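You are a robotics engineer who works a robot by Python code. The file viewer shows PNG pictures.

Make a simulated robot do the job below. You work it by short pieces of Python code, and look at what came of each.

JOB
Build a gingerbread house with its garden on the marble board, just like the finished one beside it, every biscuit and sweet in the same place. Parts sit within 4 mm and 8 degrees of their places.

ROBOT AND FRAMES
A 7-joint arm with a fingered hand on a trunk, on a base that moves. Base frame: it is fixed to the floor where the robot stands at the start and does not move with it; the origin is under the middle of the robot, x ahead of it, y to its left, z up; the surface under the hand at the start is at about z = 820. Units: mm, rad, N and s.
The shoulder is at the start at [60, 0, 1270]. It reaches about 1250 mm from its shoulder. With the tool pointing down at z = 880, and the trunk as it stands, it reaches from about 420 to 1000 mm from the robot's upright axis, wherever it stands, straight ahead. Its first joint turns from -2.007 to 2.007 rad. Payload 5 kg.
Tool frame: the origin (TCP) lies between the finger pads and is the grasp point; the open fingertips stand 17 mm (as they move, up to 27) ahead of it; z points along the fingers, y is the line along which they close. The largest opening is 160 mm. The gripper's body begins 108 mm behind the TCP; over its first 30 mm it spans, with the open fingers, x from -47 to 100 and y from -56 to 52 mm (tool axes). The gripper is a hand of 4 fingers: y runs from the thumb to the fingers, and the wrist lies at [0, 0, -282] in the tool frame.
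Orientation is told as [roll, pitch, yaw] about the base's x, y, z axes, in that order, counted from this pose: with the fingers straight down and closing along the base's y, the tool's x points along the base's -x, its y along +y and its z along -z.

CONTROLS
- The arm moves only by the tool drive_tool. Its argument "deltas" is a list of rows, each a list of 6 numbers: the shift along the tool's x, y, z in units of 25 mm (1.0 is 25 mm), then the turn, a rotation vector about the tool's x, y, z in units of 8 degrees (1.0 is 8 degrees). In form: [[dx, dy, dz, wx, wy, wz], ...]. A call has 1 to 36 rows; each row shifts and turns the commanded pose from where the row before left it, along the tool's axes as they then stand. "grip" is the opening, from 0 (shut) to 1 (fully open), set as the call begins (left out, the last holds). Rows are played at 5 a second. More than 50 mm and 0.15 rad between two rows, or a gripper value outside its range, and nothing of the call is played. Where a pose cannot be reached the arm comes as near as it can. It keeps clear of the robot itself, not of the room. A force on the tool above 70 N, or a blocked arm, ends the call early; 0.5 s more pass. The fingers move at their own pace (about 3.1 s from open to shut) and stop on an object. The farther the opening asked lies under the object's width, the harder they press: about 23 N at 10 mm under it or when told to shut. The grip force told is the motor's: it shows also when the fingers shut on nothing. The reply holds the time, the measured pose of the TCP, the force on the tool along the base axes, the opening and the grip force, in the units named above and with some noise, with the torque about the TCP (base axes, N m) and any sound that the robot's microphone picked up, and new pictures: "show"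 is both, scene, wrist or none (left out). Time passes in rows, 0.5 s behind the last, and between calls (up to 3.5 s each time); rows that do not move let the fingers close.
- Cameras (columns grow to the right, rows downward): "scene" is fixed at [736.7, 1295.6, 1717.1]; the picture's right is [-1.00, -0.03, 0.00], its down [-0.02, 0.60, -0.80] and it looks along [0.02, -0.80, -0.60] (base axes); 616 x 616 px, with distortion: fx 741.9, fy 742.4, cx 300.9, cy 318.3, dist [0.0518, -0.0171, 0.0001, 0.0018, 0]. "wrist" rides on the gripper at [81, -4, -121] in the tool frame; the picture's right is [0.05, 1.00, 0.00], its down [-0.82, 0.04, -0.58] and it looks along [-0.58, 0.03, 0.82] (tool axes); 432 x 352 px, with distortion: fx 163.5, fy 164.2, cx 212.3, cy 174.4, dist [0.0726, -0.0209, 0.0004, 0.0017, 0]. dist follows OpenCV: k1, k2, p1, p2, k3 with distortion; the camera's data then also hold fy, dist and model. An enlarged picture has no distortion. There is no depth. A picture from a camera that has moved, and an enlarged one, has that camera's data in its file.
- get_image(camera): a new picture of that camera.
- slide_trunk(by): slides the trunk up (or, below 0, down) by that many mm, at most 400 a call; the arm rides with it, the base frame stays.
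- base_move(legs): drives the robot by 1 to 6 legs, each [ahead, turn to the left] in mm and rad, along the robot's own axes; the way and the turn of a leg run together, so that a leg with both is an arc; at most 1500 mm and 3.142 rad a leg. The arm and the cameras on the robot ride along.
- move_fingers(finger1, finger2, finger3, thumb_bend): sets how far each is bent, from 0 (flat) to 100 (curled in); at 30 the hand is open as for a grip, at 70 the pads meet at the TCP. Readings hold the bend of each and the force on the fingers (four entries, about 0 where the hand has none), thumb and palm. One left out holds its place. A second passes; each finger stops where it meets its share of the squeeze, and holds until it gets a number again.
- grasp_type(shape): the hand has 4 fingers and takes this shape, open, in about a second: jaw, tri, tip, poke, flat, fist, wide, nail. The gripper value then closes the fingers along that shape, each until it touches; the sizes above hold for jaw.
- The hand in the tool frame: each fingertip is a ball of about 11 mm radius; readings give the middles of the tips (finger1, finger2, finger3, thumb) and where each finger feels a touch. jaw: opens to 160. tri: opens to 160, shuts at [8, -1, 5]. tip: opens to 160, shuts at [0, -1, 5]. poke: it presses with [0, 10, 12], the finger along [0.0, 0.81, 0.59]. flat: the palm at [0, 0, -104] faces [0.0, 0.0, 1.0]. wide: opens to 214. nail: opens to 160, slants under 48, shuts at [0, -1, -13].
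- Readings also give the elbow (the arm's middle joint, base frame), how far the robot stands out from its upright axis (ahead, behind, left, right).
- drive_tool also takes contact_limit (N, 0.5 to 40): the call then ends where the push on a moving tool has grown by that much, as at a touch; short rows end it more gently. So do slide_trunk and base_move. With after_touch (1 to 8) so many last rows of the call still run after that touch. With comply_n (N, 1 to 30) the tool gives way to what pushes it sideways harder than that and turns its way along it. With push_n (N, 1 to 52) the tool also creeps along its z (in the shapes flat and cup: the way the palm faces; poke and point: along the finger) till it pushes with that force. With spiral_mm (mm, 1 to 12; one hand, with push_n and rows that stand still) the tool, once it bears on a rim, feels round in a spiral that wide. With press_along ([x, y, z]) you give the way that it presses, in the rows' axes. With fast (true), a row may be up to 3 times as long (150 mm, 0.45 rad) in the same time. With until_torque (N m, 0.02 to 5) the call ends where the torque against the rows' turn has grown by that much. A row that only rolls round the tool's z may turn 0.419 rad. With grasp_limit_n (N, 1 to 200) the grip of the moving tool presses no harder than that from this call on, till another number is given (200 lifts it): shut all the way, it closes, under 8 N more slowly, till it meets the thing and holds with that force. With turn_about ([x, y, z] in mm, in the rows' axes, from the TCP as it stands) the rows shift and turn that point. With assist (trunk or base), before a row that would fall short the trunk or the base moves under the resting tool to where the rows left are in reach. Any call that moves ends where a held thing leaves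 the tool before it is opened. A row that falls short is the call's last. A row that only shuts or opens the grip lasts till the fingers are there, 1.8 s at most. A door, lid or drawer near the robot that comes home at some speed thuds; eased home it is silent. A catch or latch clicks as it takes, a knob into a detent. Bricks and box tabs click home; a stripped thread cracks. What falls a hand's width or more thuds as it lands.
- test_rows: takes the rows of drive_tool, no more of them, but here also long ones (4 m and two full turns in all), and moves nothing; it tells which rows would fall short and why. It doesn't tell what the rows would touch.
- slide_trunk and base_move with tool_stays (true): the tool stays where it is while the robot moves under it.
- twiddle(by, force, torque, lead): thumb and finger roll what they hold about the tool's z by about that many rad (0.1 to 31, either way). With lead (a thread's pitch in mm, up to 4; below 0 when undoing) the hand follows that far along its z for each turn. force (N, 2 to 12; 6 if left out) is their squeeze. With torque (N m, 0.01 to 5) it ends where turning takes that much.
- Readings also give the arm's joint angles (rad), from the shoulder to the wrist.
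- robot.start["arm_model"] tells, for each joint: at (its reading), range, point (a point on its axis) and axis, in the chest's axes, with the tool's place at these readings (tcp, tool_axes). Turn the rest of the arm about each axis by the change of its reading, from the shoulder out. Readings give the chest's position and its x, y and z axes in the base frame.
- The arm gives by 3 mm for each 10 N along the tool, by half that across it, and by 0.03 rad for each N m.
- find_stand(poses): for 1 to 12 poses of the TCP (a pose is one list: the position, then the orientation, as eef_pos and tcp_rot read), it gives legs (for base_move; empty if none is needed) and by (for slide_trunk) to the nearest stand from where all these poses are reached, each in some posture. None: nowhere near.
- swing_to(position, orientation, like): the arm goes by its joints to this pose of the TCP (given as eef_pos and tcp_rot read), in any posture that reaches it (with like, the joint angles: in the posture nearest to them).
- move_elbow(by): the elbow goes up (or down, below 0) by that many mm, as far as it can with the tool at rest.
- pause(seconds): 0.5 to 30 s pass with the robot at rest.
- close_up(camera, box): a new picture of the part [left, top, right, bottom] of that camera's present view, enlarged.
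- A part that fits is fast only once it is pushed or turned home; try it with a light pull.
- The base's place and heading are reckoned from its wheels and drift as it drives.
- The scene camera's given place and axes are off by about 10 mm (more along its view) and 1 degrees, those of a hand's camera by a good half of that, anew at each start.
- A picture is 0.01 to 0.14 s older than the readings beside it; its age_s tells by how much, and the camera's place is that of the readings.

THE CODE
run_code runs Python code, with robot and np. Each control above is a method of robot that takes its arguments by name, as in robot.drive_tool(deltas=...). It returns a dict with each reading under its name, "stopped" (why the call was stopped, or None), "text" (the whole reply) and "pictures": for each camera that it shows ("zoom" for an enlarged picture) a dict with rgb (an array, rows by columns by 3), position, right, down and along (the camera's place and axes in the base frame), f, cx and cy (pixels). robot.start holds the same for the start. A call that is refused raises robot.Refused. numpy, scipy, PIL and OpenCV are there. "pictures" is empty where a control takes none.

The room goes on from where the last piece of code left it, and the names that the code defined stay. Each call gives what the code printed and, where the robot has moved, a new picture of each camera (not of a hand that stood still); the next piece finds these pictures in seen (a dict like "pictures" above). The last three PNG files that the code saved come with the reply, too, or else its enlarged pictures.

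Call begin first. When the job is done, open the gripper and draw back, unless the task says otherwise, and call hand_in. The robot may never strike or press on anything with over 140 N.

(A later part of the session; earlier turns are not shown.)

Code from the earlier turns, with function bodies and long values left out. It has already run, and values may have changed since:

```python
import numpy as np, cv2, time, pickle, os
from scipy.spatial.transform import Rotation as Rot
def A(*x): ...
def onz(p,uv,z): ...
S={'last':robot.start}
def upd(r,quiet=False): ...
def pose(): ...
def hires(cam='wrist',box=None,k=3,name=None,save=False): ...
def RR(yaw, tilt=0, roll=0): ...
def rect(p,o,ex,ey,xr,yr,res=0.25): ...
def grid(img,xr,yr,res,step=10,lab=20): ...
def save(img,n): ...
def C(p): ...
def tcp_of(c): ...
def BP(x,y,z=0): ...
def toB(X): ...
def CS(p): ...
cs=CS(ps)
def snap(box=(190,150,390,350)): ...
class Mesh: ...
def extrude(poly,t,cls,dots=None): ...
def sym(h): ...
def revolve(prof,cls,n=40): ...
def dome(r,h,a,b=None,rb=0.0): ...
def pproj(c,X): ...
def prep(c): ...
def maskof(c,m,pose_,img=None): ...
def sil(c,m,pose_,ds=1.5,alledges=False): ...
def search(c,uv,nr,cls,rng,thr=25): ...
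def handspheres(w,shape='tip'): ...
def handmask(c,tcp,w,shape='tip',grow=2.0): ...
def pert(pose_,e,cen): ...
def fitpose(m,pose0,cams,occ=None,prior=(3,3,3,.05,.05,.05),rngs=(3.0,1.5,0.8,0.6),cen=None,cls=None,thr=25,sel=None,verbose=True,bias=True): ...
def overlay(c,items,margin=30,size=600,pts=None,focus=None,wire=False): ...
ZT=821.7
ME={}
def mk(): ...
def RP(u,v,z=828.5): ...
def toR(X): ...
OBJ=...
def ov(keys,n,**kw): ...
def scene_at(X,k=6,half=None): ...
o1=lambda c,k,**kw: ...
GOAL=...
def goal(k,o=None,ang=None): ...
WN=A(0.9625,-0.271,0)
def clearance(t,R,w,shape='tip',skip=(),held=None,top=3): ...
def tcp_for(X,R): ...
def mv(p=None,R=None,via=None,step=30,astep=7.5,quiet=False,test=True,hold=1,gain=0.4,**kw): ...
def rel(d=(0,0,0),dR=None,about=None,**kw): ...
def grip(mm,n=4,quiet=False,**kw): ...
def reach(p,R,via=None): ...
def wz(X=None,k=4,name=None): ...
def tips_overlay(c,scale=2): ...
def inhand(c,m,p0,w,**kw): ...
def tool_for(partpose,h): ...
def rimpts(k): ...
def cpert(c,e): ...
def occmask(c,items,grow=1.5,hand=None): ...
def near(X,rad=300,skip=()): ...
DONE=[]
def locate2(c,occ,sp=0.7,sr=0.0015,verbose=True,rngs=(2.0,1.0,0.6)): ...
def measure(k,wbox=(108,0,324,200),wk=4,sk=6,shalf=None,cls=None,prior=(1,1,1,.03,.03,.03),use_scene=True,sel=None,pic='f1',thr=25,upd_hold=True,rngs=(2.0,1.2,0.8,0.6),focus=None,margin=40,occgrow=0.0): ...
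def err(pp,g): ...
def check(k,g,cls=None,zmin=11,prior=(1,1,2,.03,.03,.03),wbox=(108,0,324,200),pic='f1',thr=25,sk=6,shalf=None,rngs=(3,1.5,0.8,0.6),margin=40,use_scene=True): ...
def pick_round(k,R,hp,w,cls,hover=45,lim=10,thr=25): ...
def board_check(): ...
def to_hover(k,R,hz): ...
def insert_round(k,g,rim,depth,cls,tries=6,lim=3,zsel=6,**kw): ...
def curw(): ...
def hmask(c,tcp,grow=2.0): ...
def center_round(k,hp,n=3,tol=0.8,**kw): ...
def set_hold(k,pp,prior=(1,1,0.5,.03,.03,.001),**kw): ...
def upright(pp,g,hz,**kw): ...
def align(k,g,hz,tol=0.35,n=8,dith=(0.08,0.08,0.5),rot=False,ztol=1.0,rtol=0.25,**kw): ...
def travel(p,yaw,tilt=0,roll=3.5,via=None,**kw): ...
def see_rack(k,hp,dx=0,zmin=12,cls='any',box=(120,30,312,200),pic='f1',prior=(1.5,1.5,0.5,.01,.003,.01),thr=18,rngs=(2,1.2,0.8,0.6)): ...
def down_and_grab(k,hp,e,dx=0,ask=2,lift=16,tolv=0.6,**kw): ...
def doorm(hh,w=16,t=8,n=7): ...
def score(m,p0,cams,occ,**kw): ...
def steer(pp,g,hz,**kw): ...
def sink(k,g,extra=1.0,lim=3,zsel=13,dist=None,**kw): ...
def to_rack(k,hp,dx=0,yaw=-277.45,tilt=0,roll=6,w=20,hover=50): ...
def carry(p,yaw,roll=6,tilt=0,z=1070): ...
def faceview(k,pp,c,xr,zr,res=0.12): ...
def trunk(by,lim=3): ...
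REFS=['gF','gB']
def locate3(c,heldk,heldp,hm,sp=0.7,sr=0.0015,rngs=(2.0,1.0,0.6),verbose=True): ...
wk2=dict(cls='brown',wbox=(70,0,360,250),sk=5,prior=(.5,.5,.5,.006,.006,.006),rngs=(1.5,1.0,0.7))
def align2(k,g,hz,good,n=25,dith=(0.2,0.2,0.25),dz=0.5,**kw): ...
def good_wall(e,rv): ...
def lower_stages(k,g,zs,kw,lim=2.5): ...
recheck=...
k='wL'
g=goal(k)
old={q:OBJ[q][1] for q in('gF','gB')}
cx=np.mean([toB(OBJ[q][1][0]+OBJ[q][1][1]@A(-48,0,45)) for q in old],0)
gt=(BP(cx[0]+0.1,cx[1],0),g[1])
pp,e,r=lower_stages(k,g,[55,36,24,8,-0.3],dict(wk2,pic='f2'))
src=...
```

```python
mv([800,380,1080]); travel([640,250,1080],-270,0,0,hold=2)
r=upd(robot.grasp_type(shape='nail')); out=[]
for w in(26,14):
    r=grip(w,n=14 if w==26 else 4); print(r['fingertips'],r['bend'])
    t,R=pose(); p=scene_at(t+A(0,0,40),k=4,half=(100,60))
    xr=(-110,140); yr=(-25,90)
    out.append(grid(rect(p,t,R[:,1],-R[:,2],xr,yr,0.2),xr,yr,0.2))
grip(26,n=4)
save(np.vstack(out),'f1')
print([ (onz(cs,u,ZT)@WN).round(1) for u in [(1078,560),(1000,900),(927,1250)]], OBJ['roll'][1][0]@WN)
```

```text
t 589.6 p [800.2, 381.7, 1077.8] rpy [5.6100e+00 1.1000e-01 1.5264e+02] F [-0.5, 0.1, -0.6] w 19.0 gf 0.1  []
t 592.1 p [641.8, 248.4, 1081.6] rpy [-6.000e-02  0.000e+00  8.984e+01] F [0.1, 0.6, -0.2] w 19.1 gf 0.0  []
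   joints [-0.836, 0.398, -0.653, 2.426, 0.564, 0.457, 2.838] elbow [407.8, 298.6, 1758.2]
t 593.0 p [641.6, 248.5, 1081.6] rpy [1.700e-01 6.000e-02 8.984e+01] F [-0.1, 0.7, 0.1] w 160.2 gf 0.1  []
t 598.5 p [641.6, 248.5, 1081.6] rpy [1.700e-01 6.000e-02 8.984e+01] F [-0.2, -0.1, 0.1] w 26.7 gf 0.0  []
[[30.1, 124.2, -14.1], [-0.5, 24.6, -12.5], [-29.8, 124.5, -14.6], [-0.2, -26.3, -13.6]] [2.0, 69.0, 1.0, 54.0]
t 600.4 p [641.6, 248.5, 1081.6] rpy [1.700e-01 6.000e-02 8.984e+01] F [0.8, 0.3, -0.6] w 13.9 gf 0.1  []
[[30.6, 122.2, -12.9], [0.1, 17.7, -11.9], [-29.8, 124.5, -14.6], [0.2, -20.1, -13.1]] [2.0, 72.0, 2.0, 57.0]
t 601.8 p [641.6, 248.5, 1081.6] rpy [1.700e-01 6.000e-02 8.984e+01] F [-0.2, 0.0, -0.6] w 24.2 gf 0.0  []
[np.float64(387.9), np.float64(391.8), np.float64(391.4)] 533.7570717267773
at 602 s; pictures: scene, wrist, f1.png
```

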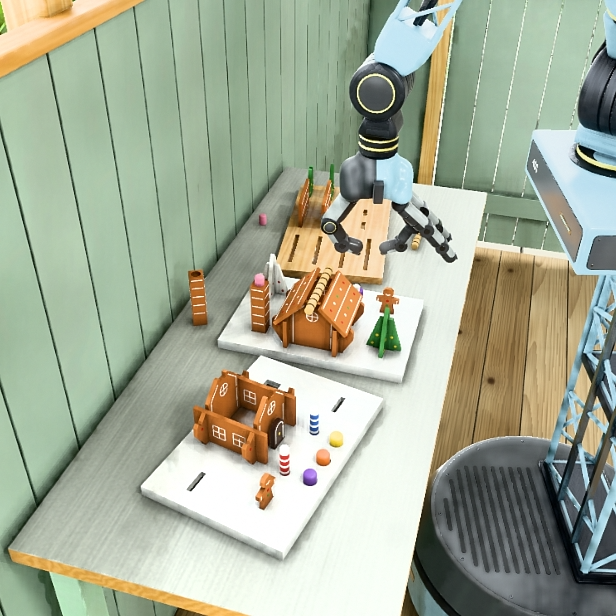

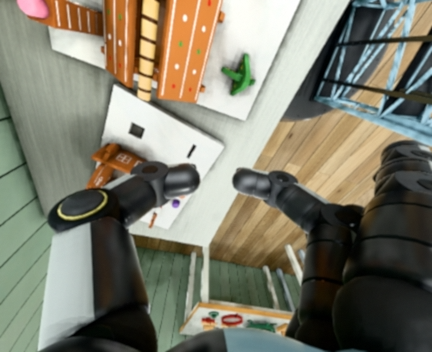

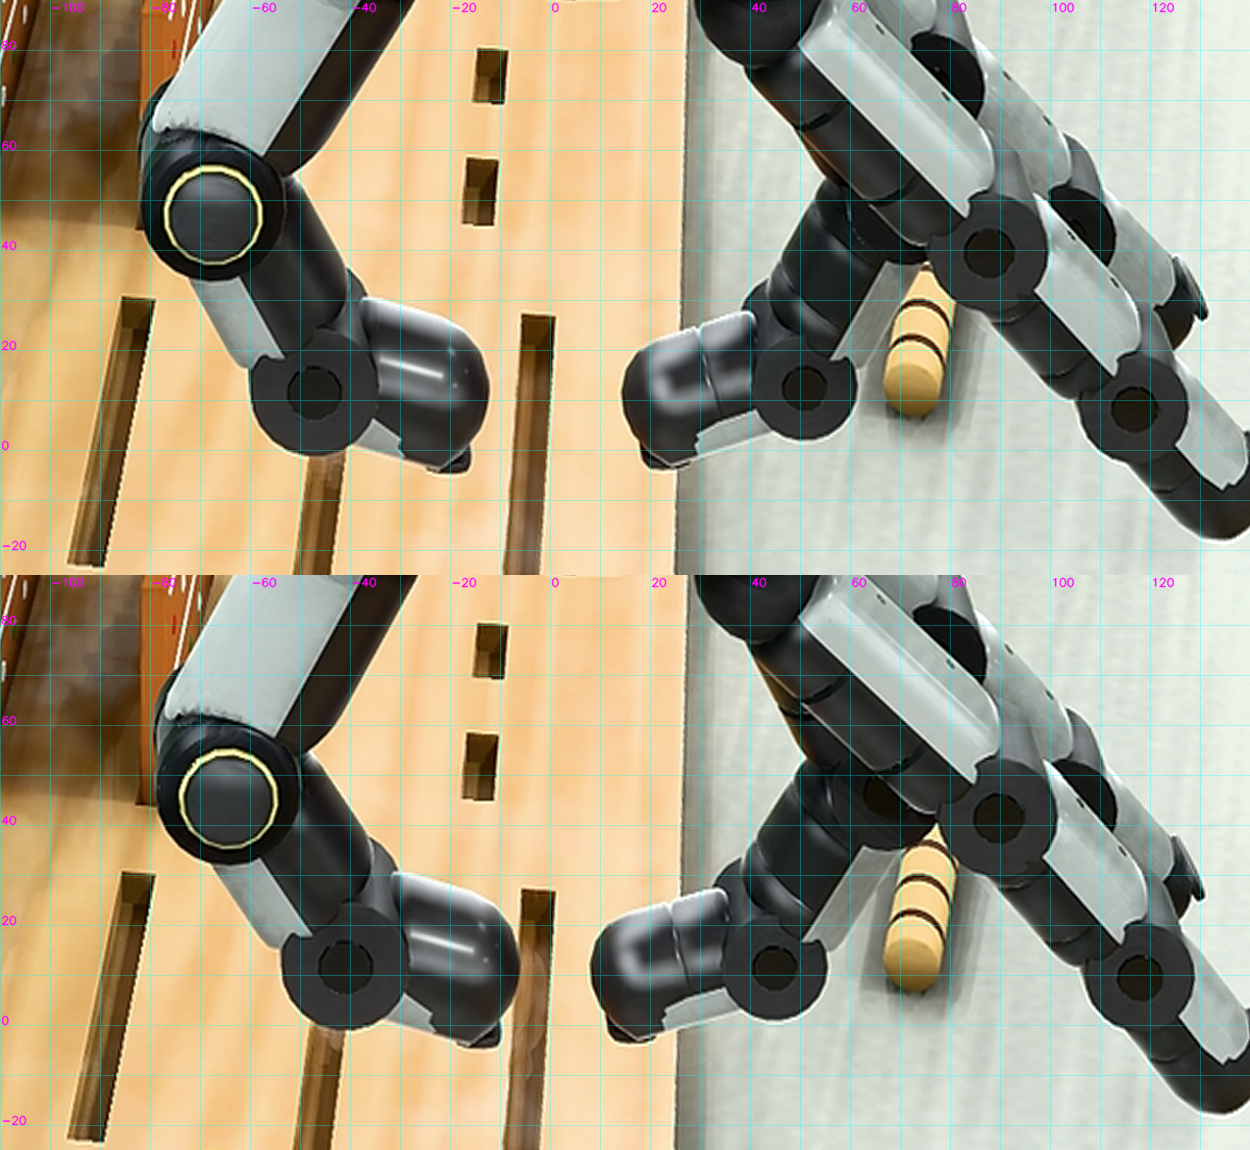

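```python
import inspect
names=['pose','RR','tcp_for','mv','rel','travel','carry','grip','trunk','reach','clearance','err','hires','wz','scene_at','C','CS','tcp_of','fitpose','overlay','save','faceview','to_rack','see_rack','down_and_grab','pick_round','center_round','set_hold','measure','steer','upright','align','align2','insert_round','sink','lower_stages','check','recheck','board_check','goal']
p=robot.get_image(camera='scene')['pictures']['scene']
z=hires('scene',[100,300,560,600],k=3)
save(z['rgb'],'f1')
for k,v in OBJ.items(): print(k,v[0],v[1][0].round(1),np.degrees(Rot.from_matrix(v[1][1]).as_rotvec()).round(1))
print(GOAL.keys()); print(S['last']['text'])
print(goal('roll'))
print(ME['roll'].V.min(0),ME['roll'].V.max(0))
```

```text
r3 roof [ 703.6 -326.4  828.5] [ 0.   0.  82.6]
r4 roof [ 758.2 -333.6  828.5] [ 0.   0.  82.6]
door door [789.9 447.1 829.1] [-0.6  0.5 63.2]
man man [802.1 572.4 830.4] [ 0.6 -0.9 62.9]
Wup tup [ 574.7 -425.9  828.5] [ 0.   0.  82.6]
Wlo tlo [ 629.2 -433.   828.5] [ 0.   0.  82.6]
Gup tup [ 688.7 -440.8  828.5] [ 0.   0.  82.6]
Glo tlo [ 743.2 -447.9  828.5] [ 0.   0.  82.6]
dP drop [736.3 527.6 831.8] [ 0.3  0.1 62.6]
dY drop [693.7 446.2 831.7] [ 0.5  0.1 62.6]
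dO drop [715.8 486.5 831.9] [ 0.1  0.2 62.7]
pink pink [ 858.9 -312.6  821.3] [-0. -0. -0.]
cB cane [730.1 422.4 831.5] [-0.2  0.1 62.7]
cR cane [776.1 511.2 831.3] [-0.1 -0.  62.6]
chim chim [963.1  94.4 820.4] [-0.  -0.1 12.6]
roll roll [ 478.6 -269.6  829.7] [-58.   75.8  58. ]
gB gable [882.5 400.2 829.5] [-0.1 -0.1 63. ]
gF gable [802.4 442.3 829.9] [ 0.   0.  63.1]
wR wall [864.1 464.1 840.4] [-1.000e-01 -4.000e-01  1.527e+02]
wL wall [821.2 379.2 841. ] [  0.   -0.3 152.3]
dict_keys(['door', 'gF', 'gB', 'wL', 'wR', 'rL', 'rR', 'roll', 'man', 'Wlo', 'Wup', 'Glo', 'Gup', 'chim', 'pink', 'dY', 'dO', 'dP', 'cB', 'cR'])
clock: 601.8
eef_pos: [641.6, 248.5, 1081.6]
tcp_rot: [0.003, 0.001, 1.568]
force: [-0.2, 0.0, -0.6]
mean force: [-0.07, 0.14, -0.04]
wrist_torque: [0.02, 0.0, 0.01]
grip_width: 24.2
gripper_force: 0.0
shape: nail
bend: [2.0, 69.0, 2.0, 54.0]
finger forces: [0.0, 0.0, 0.1, 0.0, 0.0, 0.0]
fingertips: [[30.4, 124.5, -15.1], [-0.4, 22.6, -11.8], [-29.8, 124.5, -14.6], [-0.1, -25.5, -13.8]]
joint angles: [-0.838, 0.4, -0.654, 2.424, 0.562, 0.457, 2.84]
elbow: [410.9, 295.9, 1756.6]
joints allow a turn about the tool's z of: [0.698, -6.283]
trunk travel left (down, up): [-668.0, 322.0]
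robot x, y, heading: [180.2, 150.2, -0.013]
stands out: [554.0, 310.0, 350.0, 350.0]
chest position: [177.3, 150.8, 1312.7]
chest axes: [[0.9999, -0.012, -0.0001], [0.012, 0.9999, -0.0002], [0.0001, 0.0002, 1.0]]
stops so far: 1
(array([842.33675113, 420.83175397, 942.1       ]), array([[ 4.59424845e-01, -1.97223714e-16,  8.88216647e-01],
       [ 8.88216647e-01,  1.02012808e-16, -4.59424845e-01],
       [ 0.00000000e+00,  1.00000000e+00,  2.22044605e-16]]))
[ -8.  -8. -75.] [ 8.  8. 75.]
at 602 s; pictures: f1.png
```

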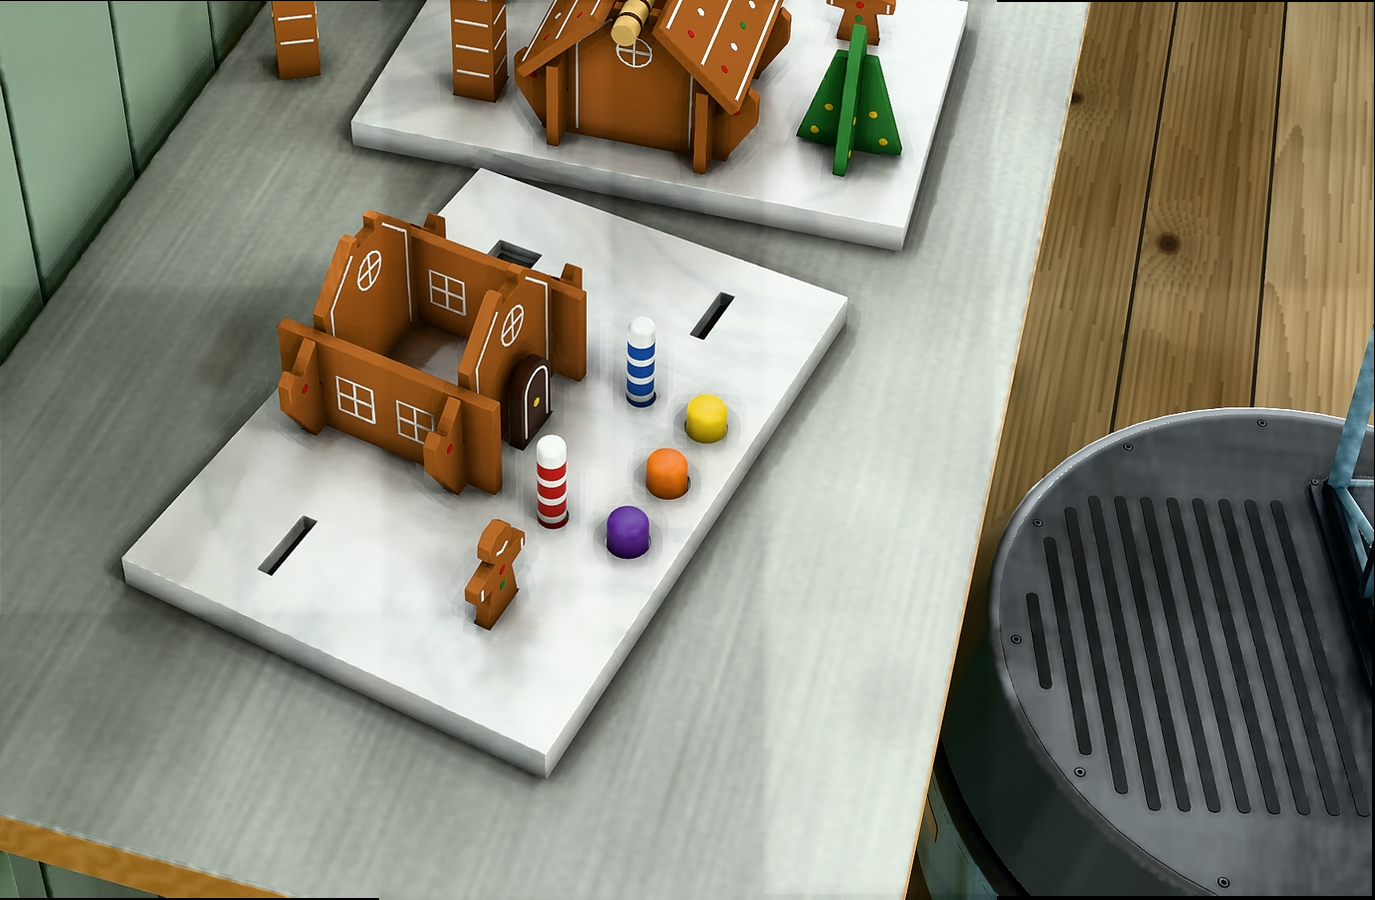

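```python
z=hires('scene',[150,200,440,400],k=5)
save(z['rgb'],'f1')
pr=OBJ['roll'][1][0]
R=RR(-285.15,0,0)
print(reach(A(pr[0],pr[1],826),R))
r=travel([pr[0],pr[1],1050],-285.15,0,0,via=[[650,0,1080]])
r=mv([pr[0],pr[1],900],hold=2)
c=prep(C(hires('wrist',[60,0,372,300],k=3)))
save(overlay(c,[(ME['roll'],OBJ['roll'][1])],margin=120,size=900),'f2')
```

```text
every row is in reach
t 606.4 p [477.1, -269.0, 1049.3] rpy [-0.11 -0.34 74.94] F [-0.4, 0.1, -0.9] w 24.2 gf 0.0  []
   joints [0.482, 0.565, -0.651, 2.274, 0.724, 0.518, 1.682] elbow [484.7, -12.8, 1716.0]
t 608.0 p [478.4, -270.8, 901.1] rpy [6.000e-02 1.700e-01 7.506e+01] F [0.1, 0.3, 0.2] w 24.2 gf 0.0  []
at 608 s; pictures: scene, wrist, f1.png, f2.png
```

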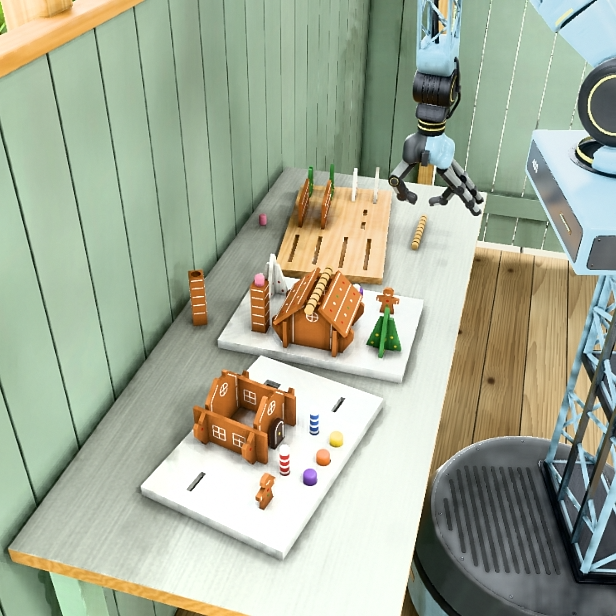

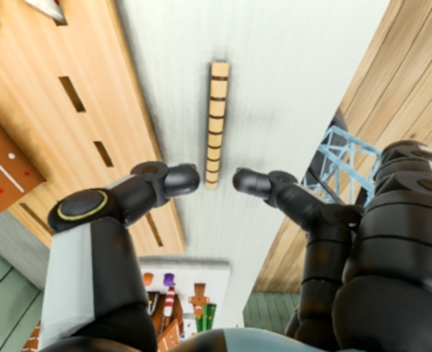

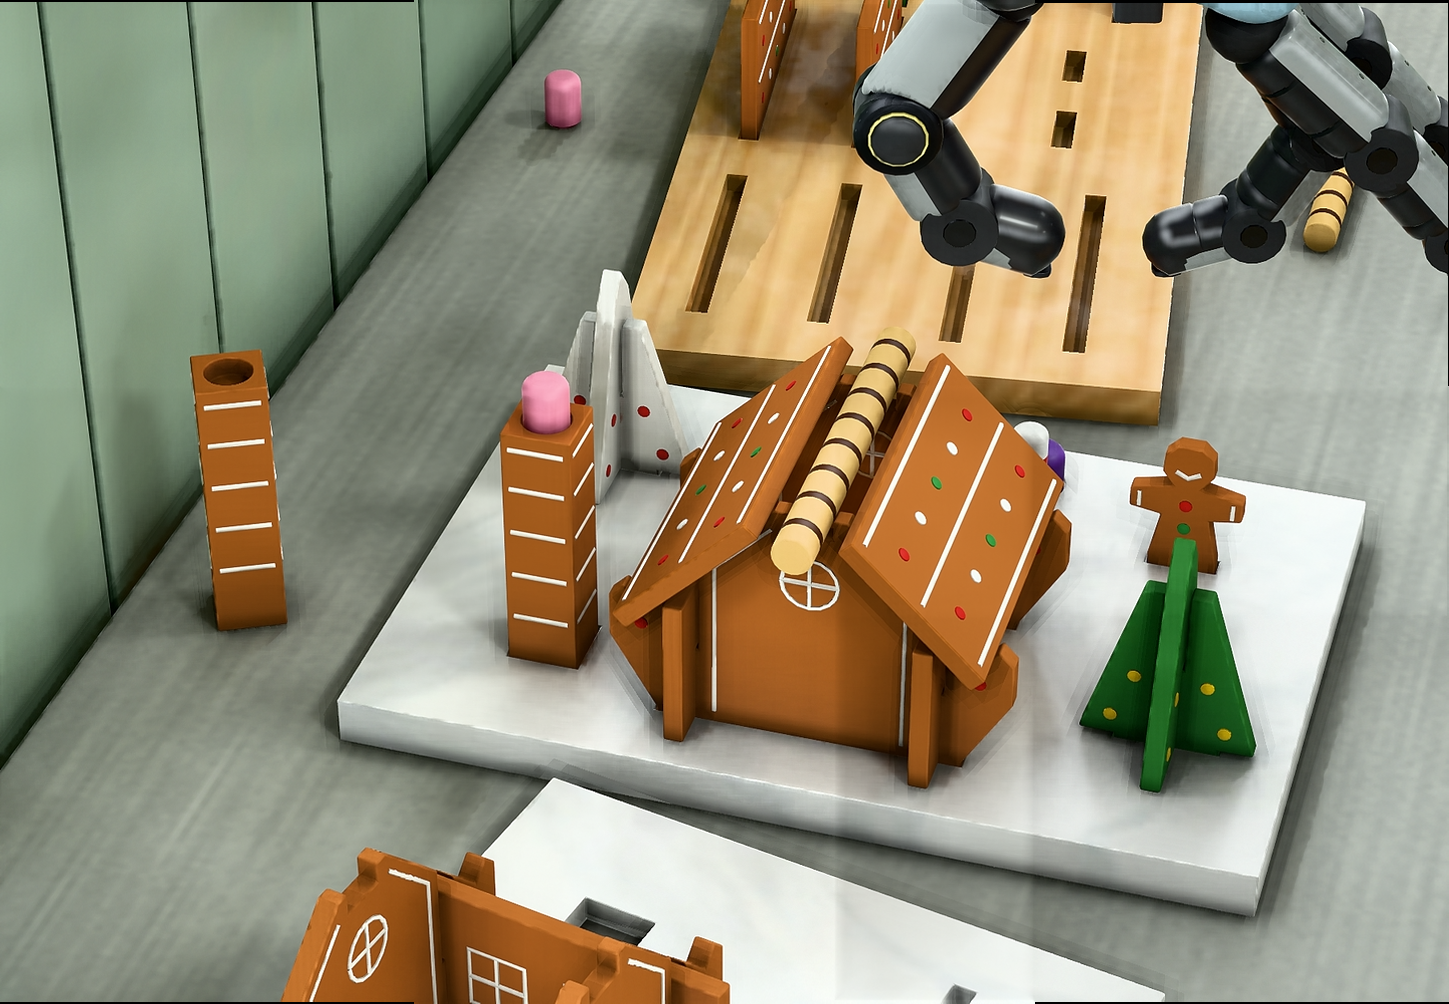

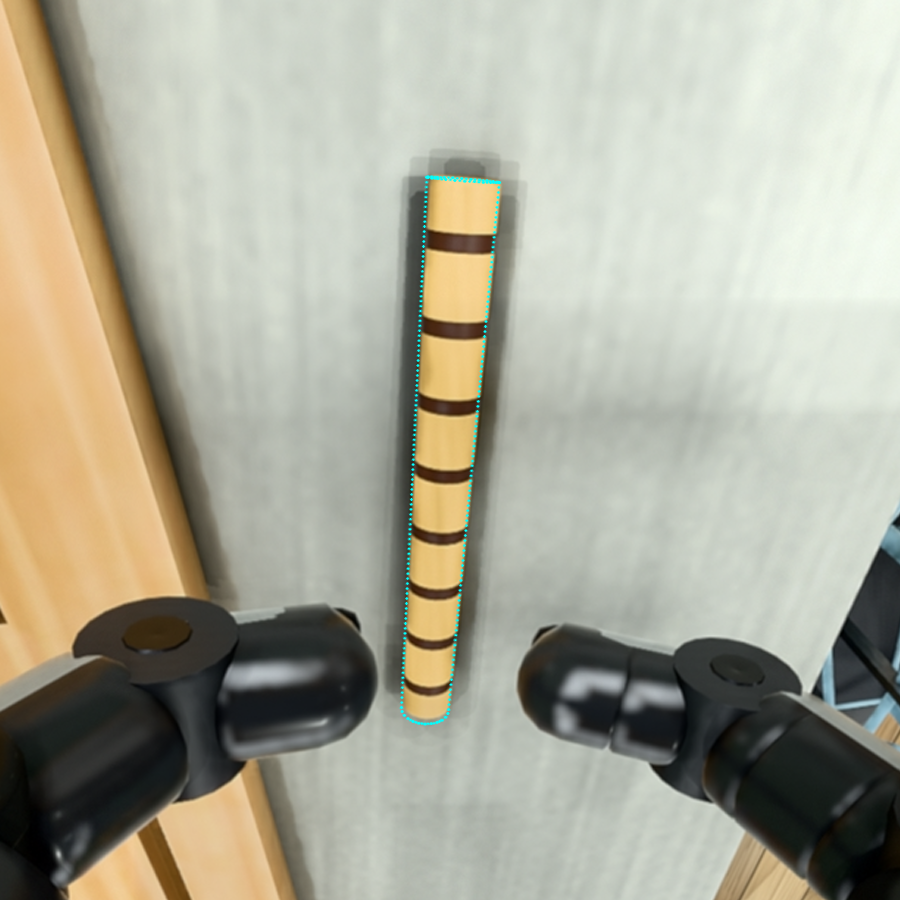

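```python
m=ME['roll']; print(getattr(m,'cls',None), [a for a in dir(m) if not a.startswith('_')])
def nailmask(c,grow=12):
    g=c['rgb'].astype(float); v=g.max(2); s=v-g.min(2)
    mk=((v<110)&(s<22)).astype(np.uint8)
    mk=cv2.morphologyEx(mk,cv2.MORPH_OPEN,np.ones((15,15),np.uint8))
    return cv2.dilate(mk,np.ones((grow,grow),np.uint8))
def see_roll(pic='f1',prior=(1.5,1.5,0.3,.003,.003,.02),**kw):
    c=prep(C(hires('wrist',[130,0,300,260],k=4))); t,Rt=tcp_of(c)
    pp=fitpose(ME['roll'],OBJ['roll'][1],[c],occ=[nailmask(c)],prior=prior,**kw); OBJ['roll'][1]=pp; S['tcpv']=(t,Rt)
    h=(Rt.T@(pp[0]-t),Rt.T@pp[1]); print('roll',pp[0].round(2),'axis',pp[1][:,2].round(4),'in tool',h[0].round(2),h[1][:,2].round(4),'tcp',t.round(2))
    if pic: save(overlay(c,[(ME['roll'],pp)],margin=100,size=800,pts=S['fitdata'][0][1]),pic)
    return pp,h
print(type(hmask(c,tcp_of(c))),hmask(c,tcp_of(c)).dtype,hmask(c,tcp_of(c)).max())
pp,h=see_roll()
r=grip(27,n=3); print(r['fingertips'])
```

```text
brown ['E', 'F', 'N', 'P', 'V', 'cloud', 'cls', 'dots', 'kd']
<class 'numpy.ndarray'> uint8 1
  fit {'n': [197], 'mad': [0.02], 'bias': [0.01], 'sd': [0.02, 0.06, 0.3, 0.16, 0.17, 0.02]}
roll [ 478.2  -269.78  829.56] axis [ 0.263   0.9648 -0.001 ] in tool [-0.17  0.38 71.88] [-1.0e+00 -4.2e-03  2.0e-04] tcp [ 478.65 -270.02  901.44]
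t 608.7 p [478.4, -271.2, 901.1] rpy [-6.000e-02  6.000e-02  7.506e+01] F [-1.1, 1.8, -0.6] w 26.8 gf 0.1  []
[[30.4, 124.5, -15.1], [0.0, 24.2, -12.0], [-29.8, 124.5, -14.6], [-0.2, -25.6, -14.0]]
at 609 s; pictures: scene, wrist, f1.png
```

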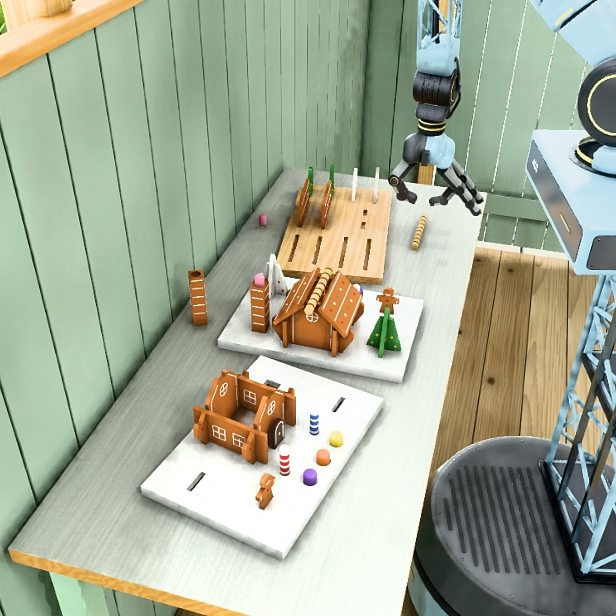

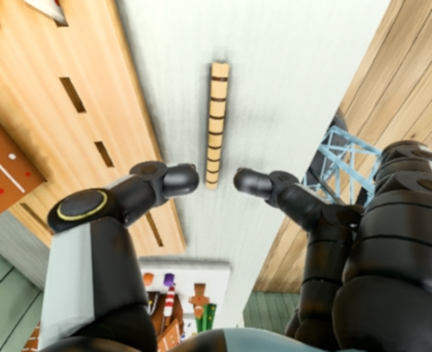

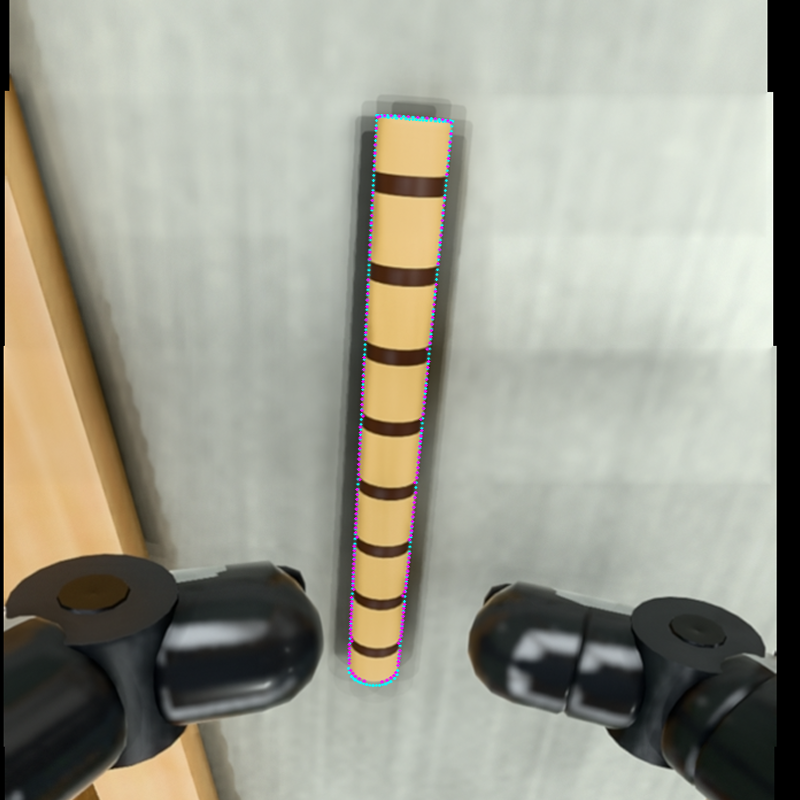

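```python
t,Rt=S['tcpv']
r=rel([pp[0][0]-t[0],pp[0][1]-t[1],ZT+30-t[2]],hold=1)
r=rel([0,0,-18],step=4,contact_limit=3,hold=2)
pp,h=see_roll(pic=None)
t,Rt=S['tcpv']
r=rel([(pp[0][0]-t[0])*.8,(pp[0][1]-t[1])*.8,ZT+7-t[2]],step=2,contact_limit=3,hold=2)
pp,h=see_roll()
print(r['text'])
save(scene_at(pp[0],k=6)['rgb'],'f2')
```

```text
t 609.8 p [478.0, -270.6, 852.9] rpy [-6.000e-02  6.000e-02  7.506e+01] F [0.0, -0.4, -0.3] w 26.8 gf 0.0  []
t 611.3 p [478.4, -271.0, 832.4] rpy [-6.000e-02  1.700e-01  7.506e+01] F [0.9, 0.4, 0.2] w 26.8 gf 0.3  []
  fit {'n': [140], 'mad': [0.03], 'bias': [-0.1], 'sd': [0.03, 0.05, 0.29, 0.16, 0.17, 0.03]}
roll [ 476.83 -268.59  829.48] axis [0.2619 0.9651 0.    ] in tool [0.32 0.82 2.98] [-1.0e+00 -3.7e-03 -6.0e-04] tcp [ 477.71 -268.49  832.46]
t 612.3 p [477.2, -269.4, 828.6] rpy [-6.000e-02  6.000e-02  7.506e+01] F [0.2, 0.3, 0.5] w 26.8 gf 0.1  []
  fit {'n': [140], 'mad': [0.02], 'bias': [-0.03], 'sd': [0.03, 0.05, 0.29, 0.15, 0.17, 0.03]}
roll [ 477.53 -270.38  829.39] axis [ 0.2631  0.9648 -0.0011] in tool [ 0.21 -0.5   0.45] [-1.    -0.004 -0.002] tcp [ 477.1  -270.04  829.85]
clock: 612.3
eef_pos: [477.2, -269.4, 828.6]
tcp_rot: [-0.001, 0.001, 1.31]
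force: [0.2, 0.3, 0.5]
mean force: [0.16, -0.01, -0.36]
wrist_torque: [-0.02, 0.0, 0.03]
grip_width: 26.8
gripper_force: 0.1
shape: nail
bend: [2.0, 68.0, 2.0, 54.0]
finger forces: [0.0, 0.1, 0.0, 0.1, 0.0, 0.1]
fingertips: [[30.4, 124.5, -15.1], [0.0, 24.2, -12.0], [-29.8, 124.5, -14.6], [-0.2, -25.6, -14.0]]
joint angles: [0.988, 0.946, -0.054, 2.175, 1.121, 0.047, 1.253]
elbow: [464.9, -212.2, 1567.8]
joints allow a turn about the tool's z of: [2.094, -6.283]
trunk travel left (down, up): [-668.0, 322.0]
robot x, y, heading: [180.2, 150.2, -0.013]
stands out: [397.0, 310.0, 350.0, 524.0]
chest position: [177.2, 150.3, 1312.6]
chest axes: [[0.9999, -0.012, 0.0], [0.012, 0.9999, 0.0002], [0.0, -0.0002, 1.0]]
stops so far: 1
at 612 s; pictures: scene, wrist, f1.png, f2.png
```

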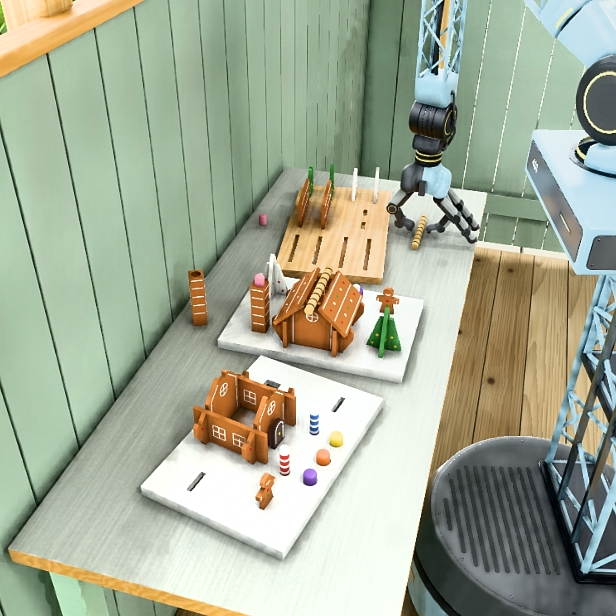

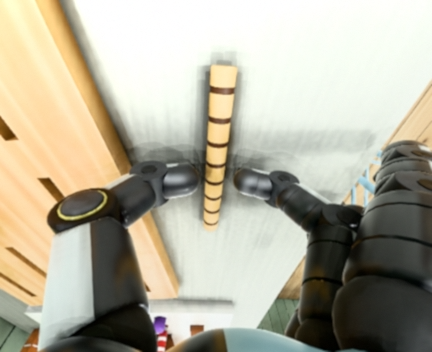

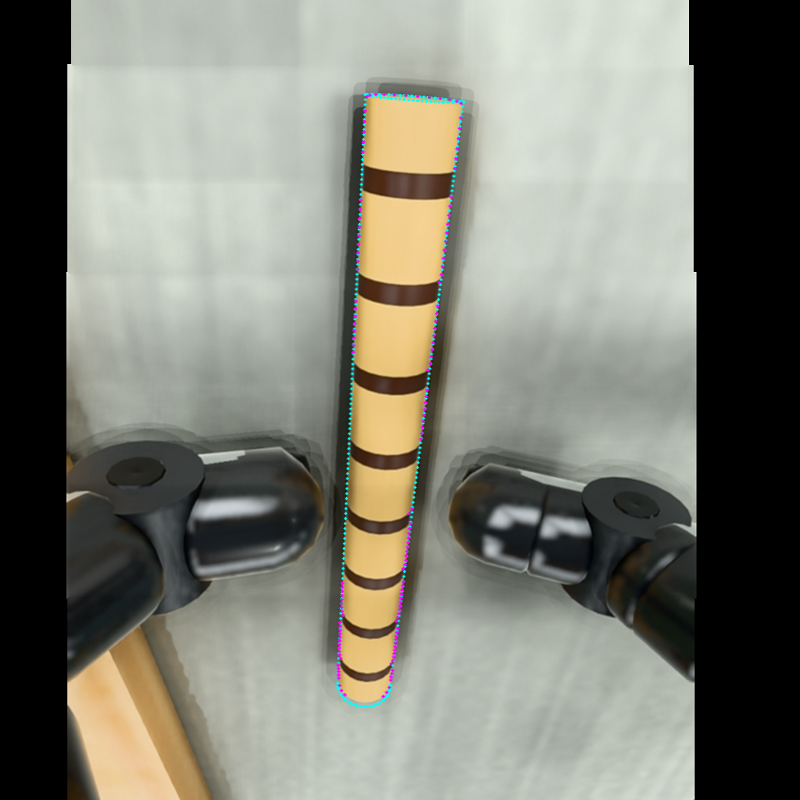

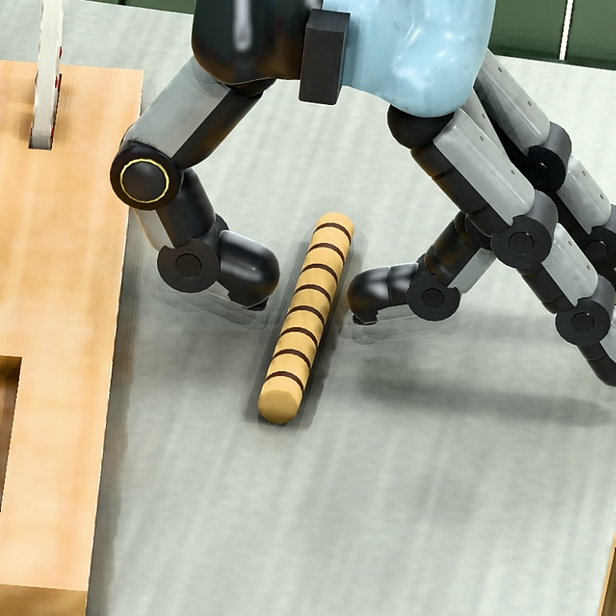

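```python
r=upd(robot.drive_tool(deltas=[[0]*6]*8,push_n=3))
print(r['text'].split('joint angles')[0])
r=upd(robot.drive_tool(deltas=[[0]*6]*12,grip=0.0,grasp_limit_n=5,push_n=3))
print(r['text'].split('joint angles')[0])
S['cmd']=pose()
pp,h=see_roll(prior=(1.5,1.5,0.7,.01,.01,.02))
save(scene_at(pp[0],k=6)['rgb'],'f2')
```

```text
t 614.4 p [477.4, -270.1, 822.1] rpy [-6.000e-02  6.000e-02  7.506e+01] F [0.1, 0.0, -0.4] w 26.8 gf 0.1  []
clock: 614.4
eef_pos: [477.4, -270.1, 822.1]
tcp_rot: [-0.001, 0.001, 1.31]
force: [0.1, 0.0, -0.4]
mean force: [-0.06, 0.33, -0.05]
wrist_torque: [0.0, -0.01, -0.01]
grip_width: 26.8
gripper_force: 0.1
shape: nail
bend: [2.0, 68.0, 2.0, 54.0]
finger forces: [0.0, 0.1, 0.0, 0.0, 0.0, 0.0]
fingertips: [[30.4, 124.5, -15.1], [0.0, 24.2, -12.0], [-29.8, 124.5, -14.6], [-0.2, -25.6, -14.0]]

t 618.6 p [476.9, -269.5, 827.1] rpy [ 0.8   0.17 74.94] F [-2.0, 0.7, 4.4] w 8.5 gf 4.5  []
clock: 618.6
eef_pos: [476.9, -269.5, 827.1]
tcp_rot: [0.014, 0.003, 1.308]
force: [-2.0, 0.7, 4.4]
mean force: [-2.14, 0.59, 5.79]
wrist_torque: [0.15, 0.52, -0.04]
grip_width: 8.5
gripper_force: 4.5
shape: nail
bend: [19.0, 73.0, 19.0, 58.0]
finger forces: [2.5, 3.4, 2.7, 0.1, 3.6, 0.0]
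fingertips: [[30.2, 104.4, 1.0], [0.0, 12.3, -11.8], [-29.6, 103.1, -0.1], [0.1, -17.4, -13.4]]
touch: [[28.9, 104.3, 9.0], [0.3, 6.0, -4.7], [-29.9, 104.4, 8.9], [0.0, -9.7, -6.1]]

  fit {'n': [118], 'mad': [0.03], 'bias': [0.09], 'sd': [0.03, 0.05, 0.32, 0.24, 0.56, 0.03]}
roll [ 477.3  -269.65  831.26] axis [0.2636 0.9646 0.001 ] in tool [-0.07 -1.5  -3.64] [-1.     -0.0033 -0.0026] tcp [ 475.78 -269.31  827.65]
at 619 s; pictures: scene, wrist, f1.png, f2.png
```

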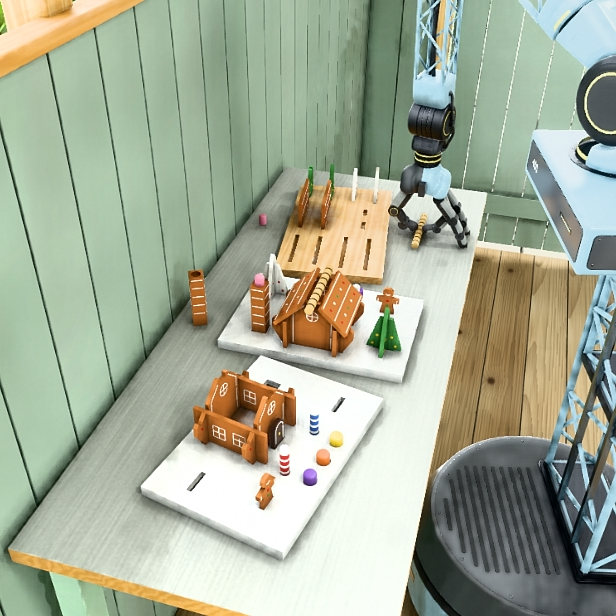

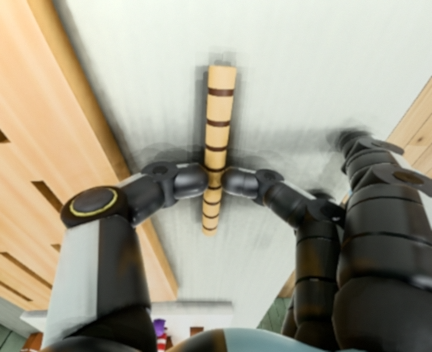

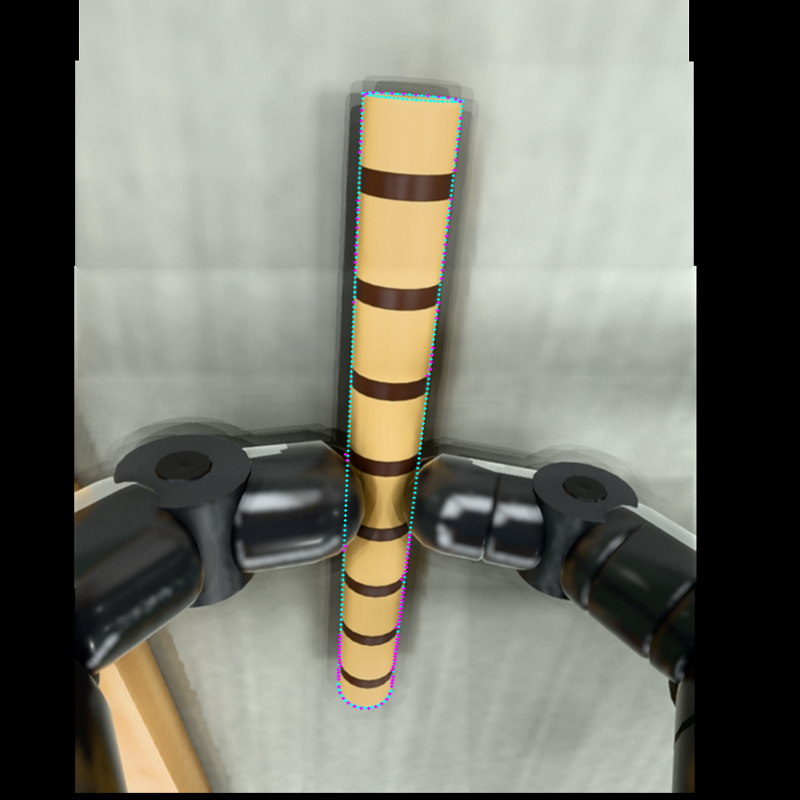

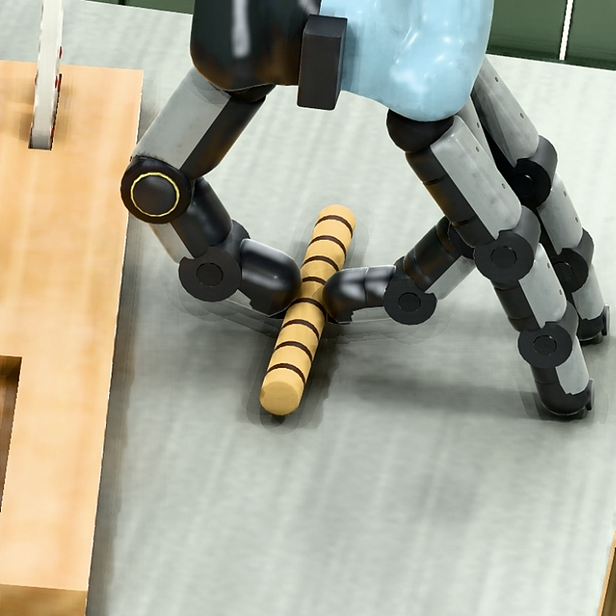

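```python
r=rel([0,0,16],step=6,hold=3)
print(r['finger forces'],r.get('touch'),r['fingertips'])
t,Rt=pose(); OBJ['roll'][1]=(t+Rt@h[0],Rt@h[1])
pp,h=see_roll(prior=(1.5,1.5,1.5,.03,.03,.02))
save(scene_at(pp[0],k=6)['rgb'],'f2')
```

```text
t 619.9 p [477.0, -270.2, 842.4] rpy [-6.0e-02 -2.3e-01  7.5e+01] F [-1.0, -0.6, 0.3] w 8.5 gf 5.3  []
[0.0, 3.6, 0.1, 0.1, 3.5, 0.1] [None, [-0.1, 6.0, -5.8], None, [-0.2, -8.7, -5.5]] [[29.6, 100.8, 1.9], [0.0, 12.3, -11.8], [-29.6, 99.8, 1.8], [0.1, -17.4, -13.4]]
  fit {'n': [134], 'mad': [0.02], 'bias': [0.01], 'sd': [0.03, 0.05, 0.33, 0.45, 1.65, 0.03]}
roll [ 476.7  -270.36  845.29] axis [0.2605 0.9655 0.0018] in tool [-0.01 -1.53 -4.19] [-1.     -0.003   0.0019] tcp [ 475.21 -269.96  841.11]
at 620 s; pictures: scene, wrist, f1.png, f2.png
```

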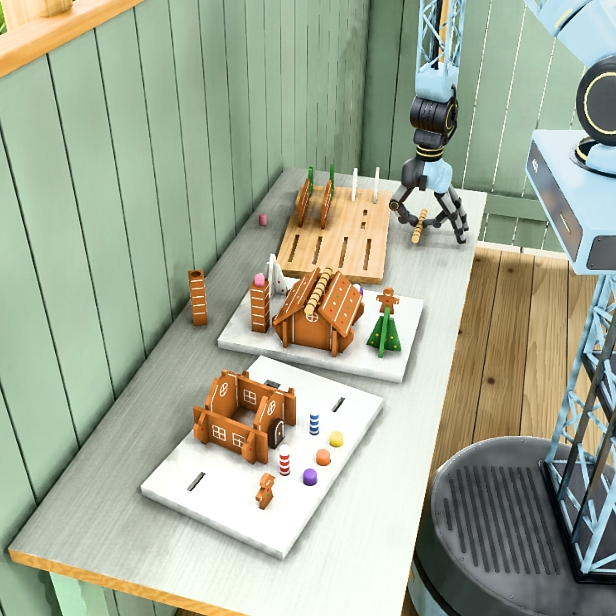

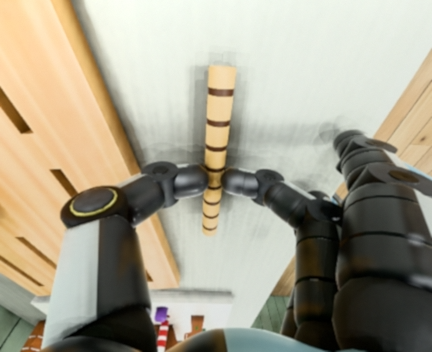

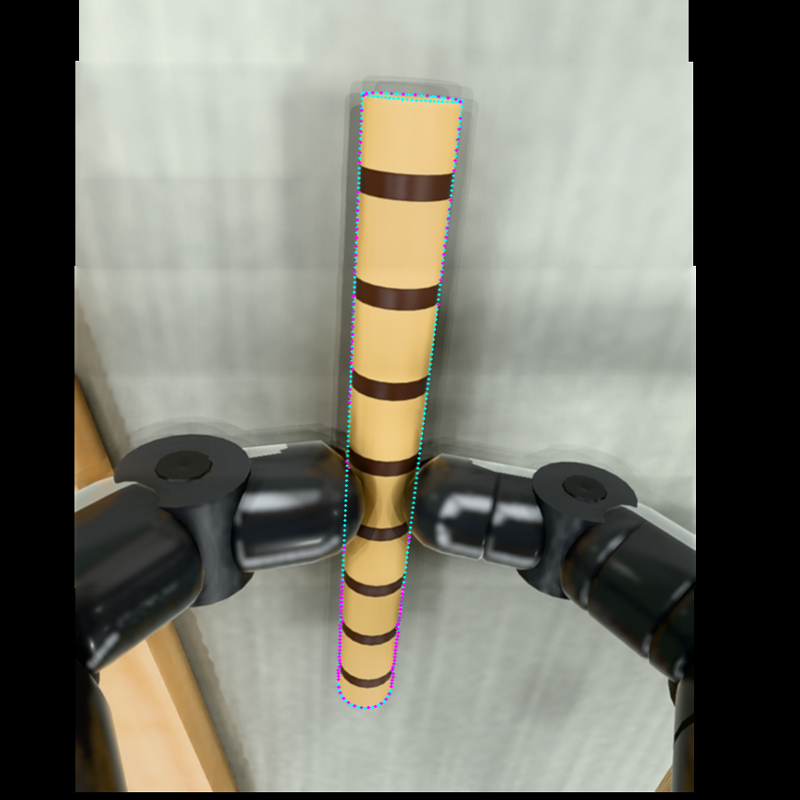

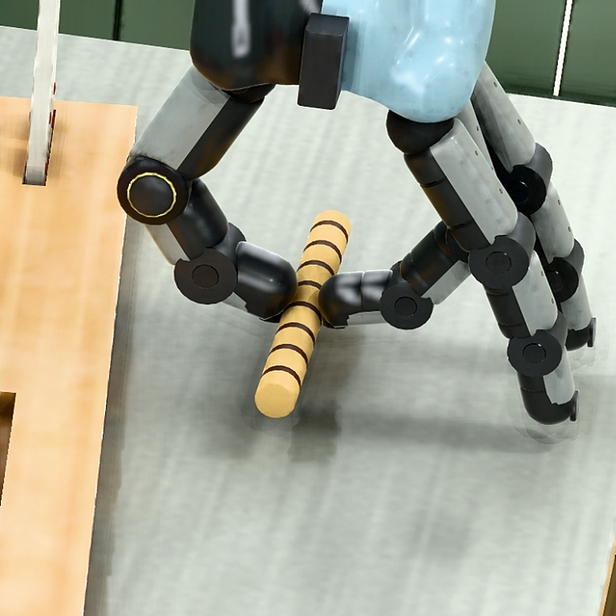

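```python
S['hold']=('roll',h); g=goal('roll')
p0=S['cmd'][0]
r=mv([p0[0],p0[1],1050],step=14,quiet=True)
R=RR(-207.35,0,0); tg=g[0]-R@h[0]
r=travel([tg[0],tg[1],1050],-207.35,0,0,via=[[700,100,1060]],step=18,astep=4)
r=mv([tg[0],tg[1],tg[2]+30],step=14,hold=2); print(r['finger forces'],r.get('touch'))
t,Rt=pose()
print('held axis',Rt@h[1][:,2],'goal axis',g[1][:,2])
c=prep(C(hires('wrist',[70,0,360,300],k=3))); t,Rt=tcp_of(c)
save(overlay(c,[(ME['roll'],(t+Rt@h[0],Rt@h[1]))]+[(ME[OBJ[q][0]],OBJ[q][1]) for q in('gF','gB')],margin=60,size=900),'f1')
save(scene_at(g[0],k=5)['rgb'],'f2')
```

```text
t 631.0 p [776.1, 277.5, 1056.4] rpy [-6.0000e-02  4.0000e-01  1.3711e+02] F [-0.4, 0.7, -0.4] w 8.4 gf 5.0  []
t 633.3 p [840.6, 419.6, 1051.0] rpy [ -0.23   0.34 152.69] F [0.3, -0.5, -0.6] w 7.7 gf 5.0  []
   joints [-0.738, 0.723, -0.405, 1.819, 0.422, 0.681, 2.128] elbow [516.8, 376.6, 1663.0]
t 635.2 p [840.7, 420.2, 968.2] rpy [ -0.23   0.34 152.69] F [0.1, 0.4, -0.5] w 7.7 gf 4.9  []
[0.0, 3.9, 0.1, 0.0, 4.3, 0.0] [None, [-0.3, 5.3, -5.5], None, [0.8, -9.1, -3.6]]
held axis [-0.88717055  0.46137363 -0.00792387] goal axis [ 8.88216647e-01 -4.59424845e-01  2.22044605e-16]
at 635 s; pictures: scene, wrist, f1.png, f2.png
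```

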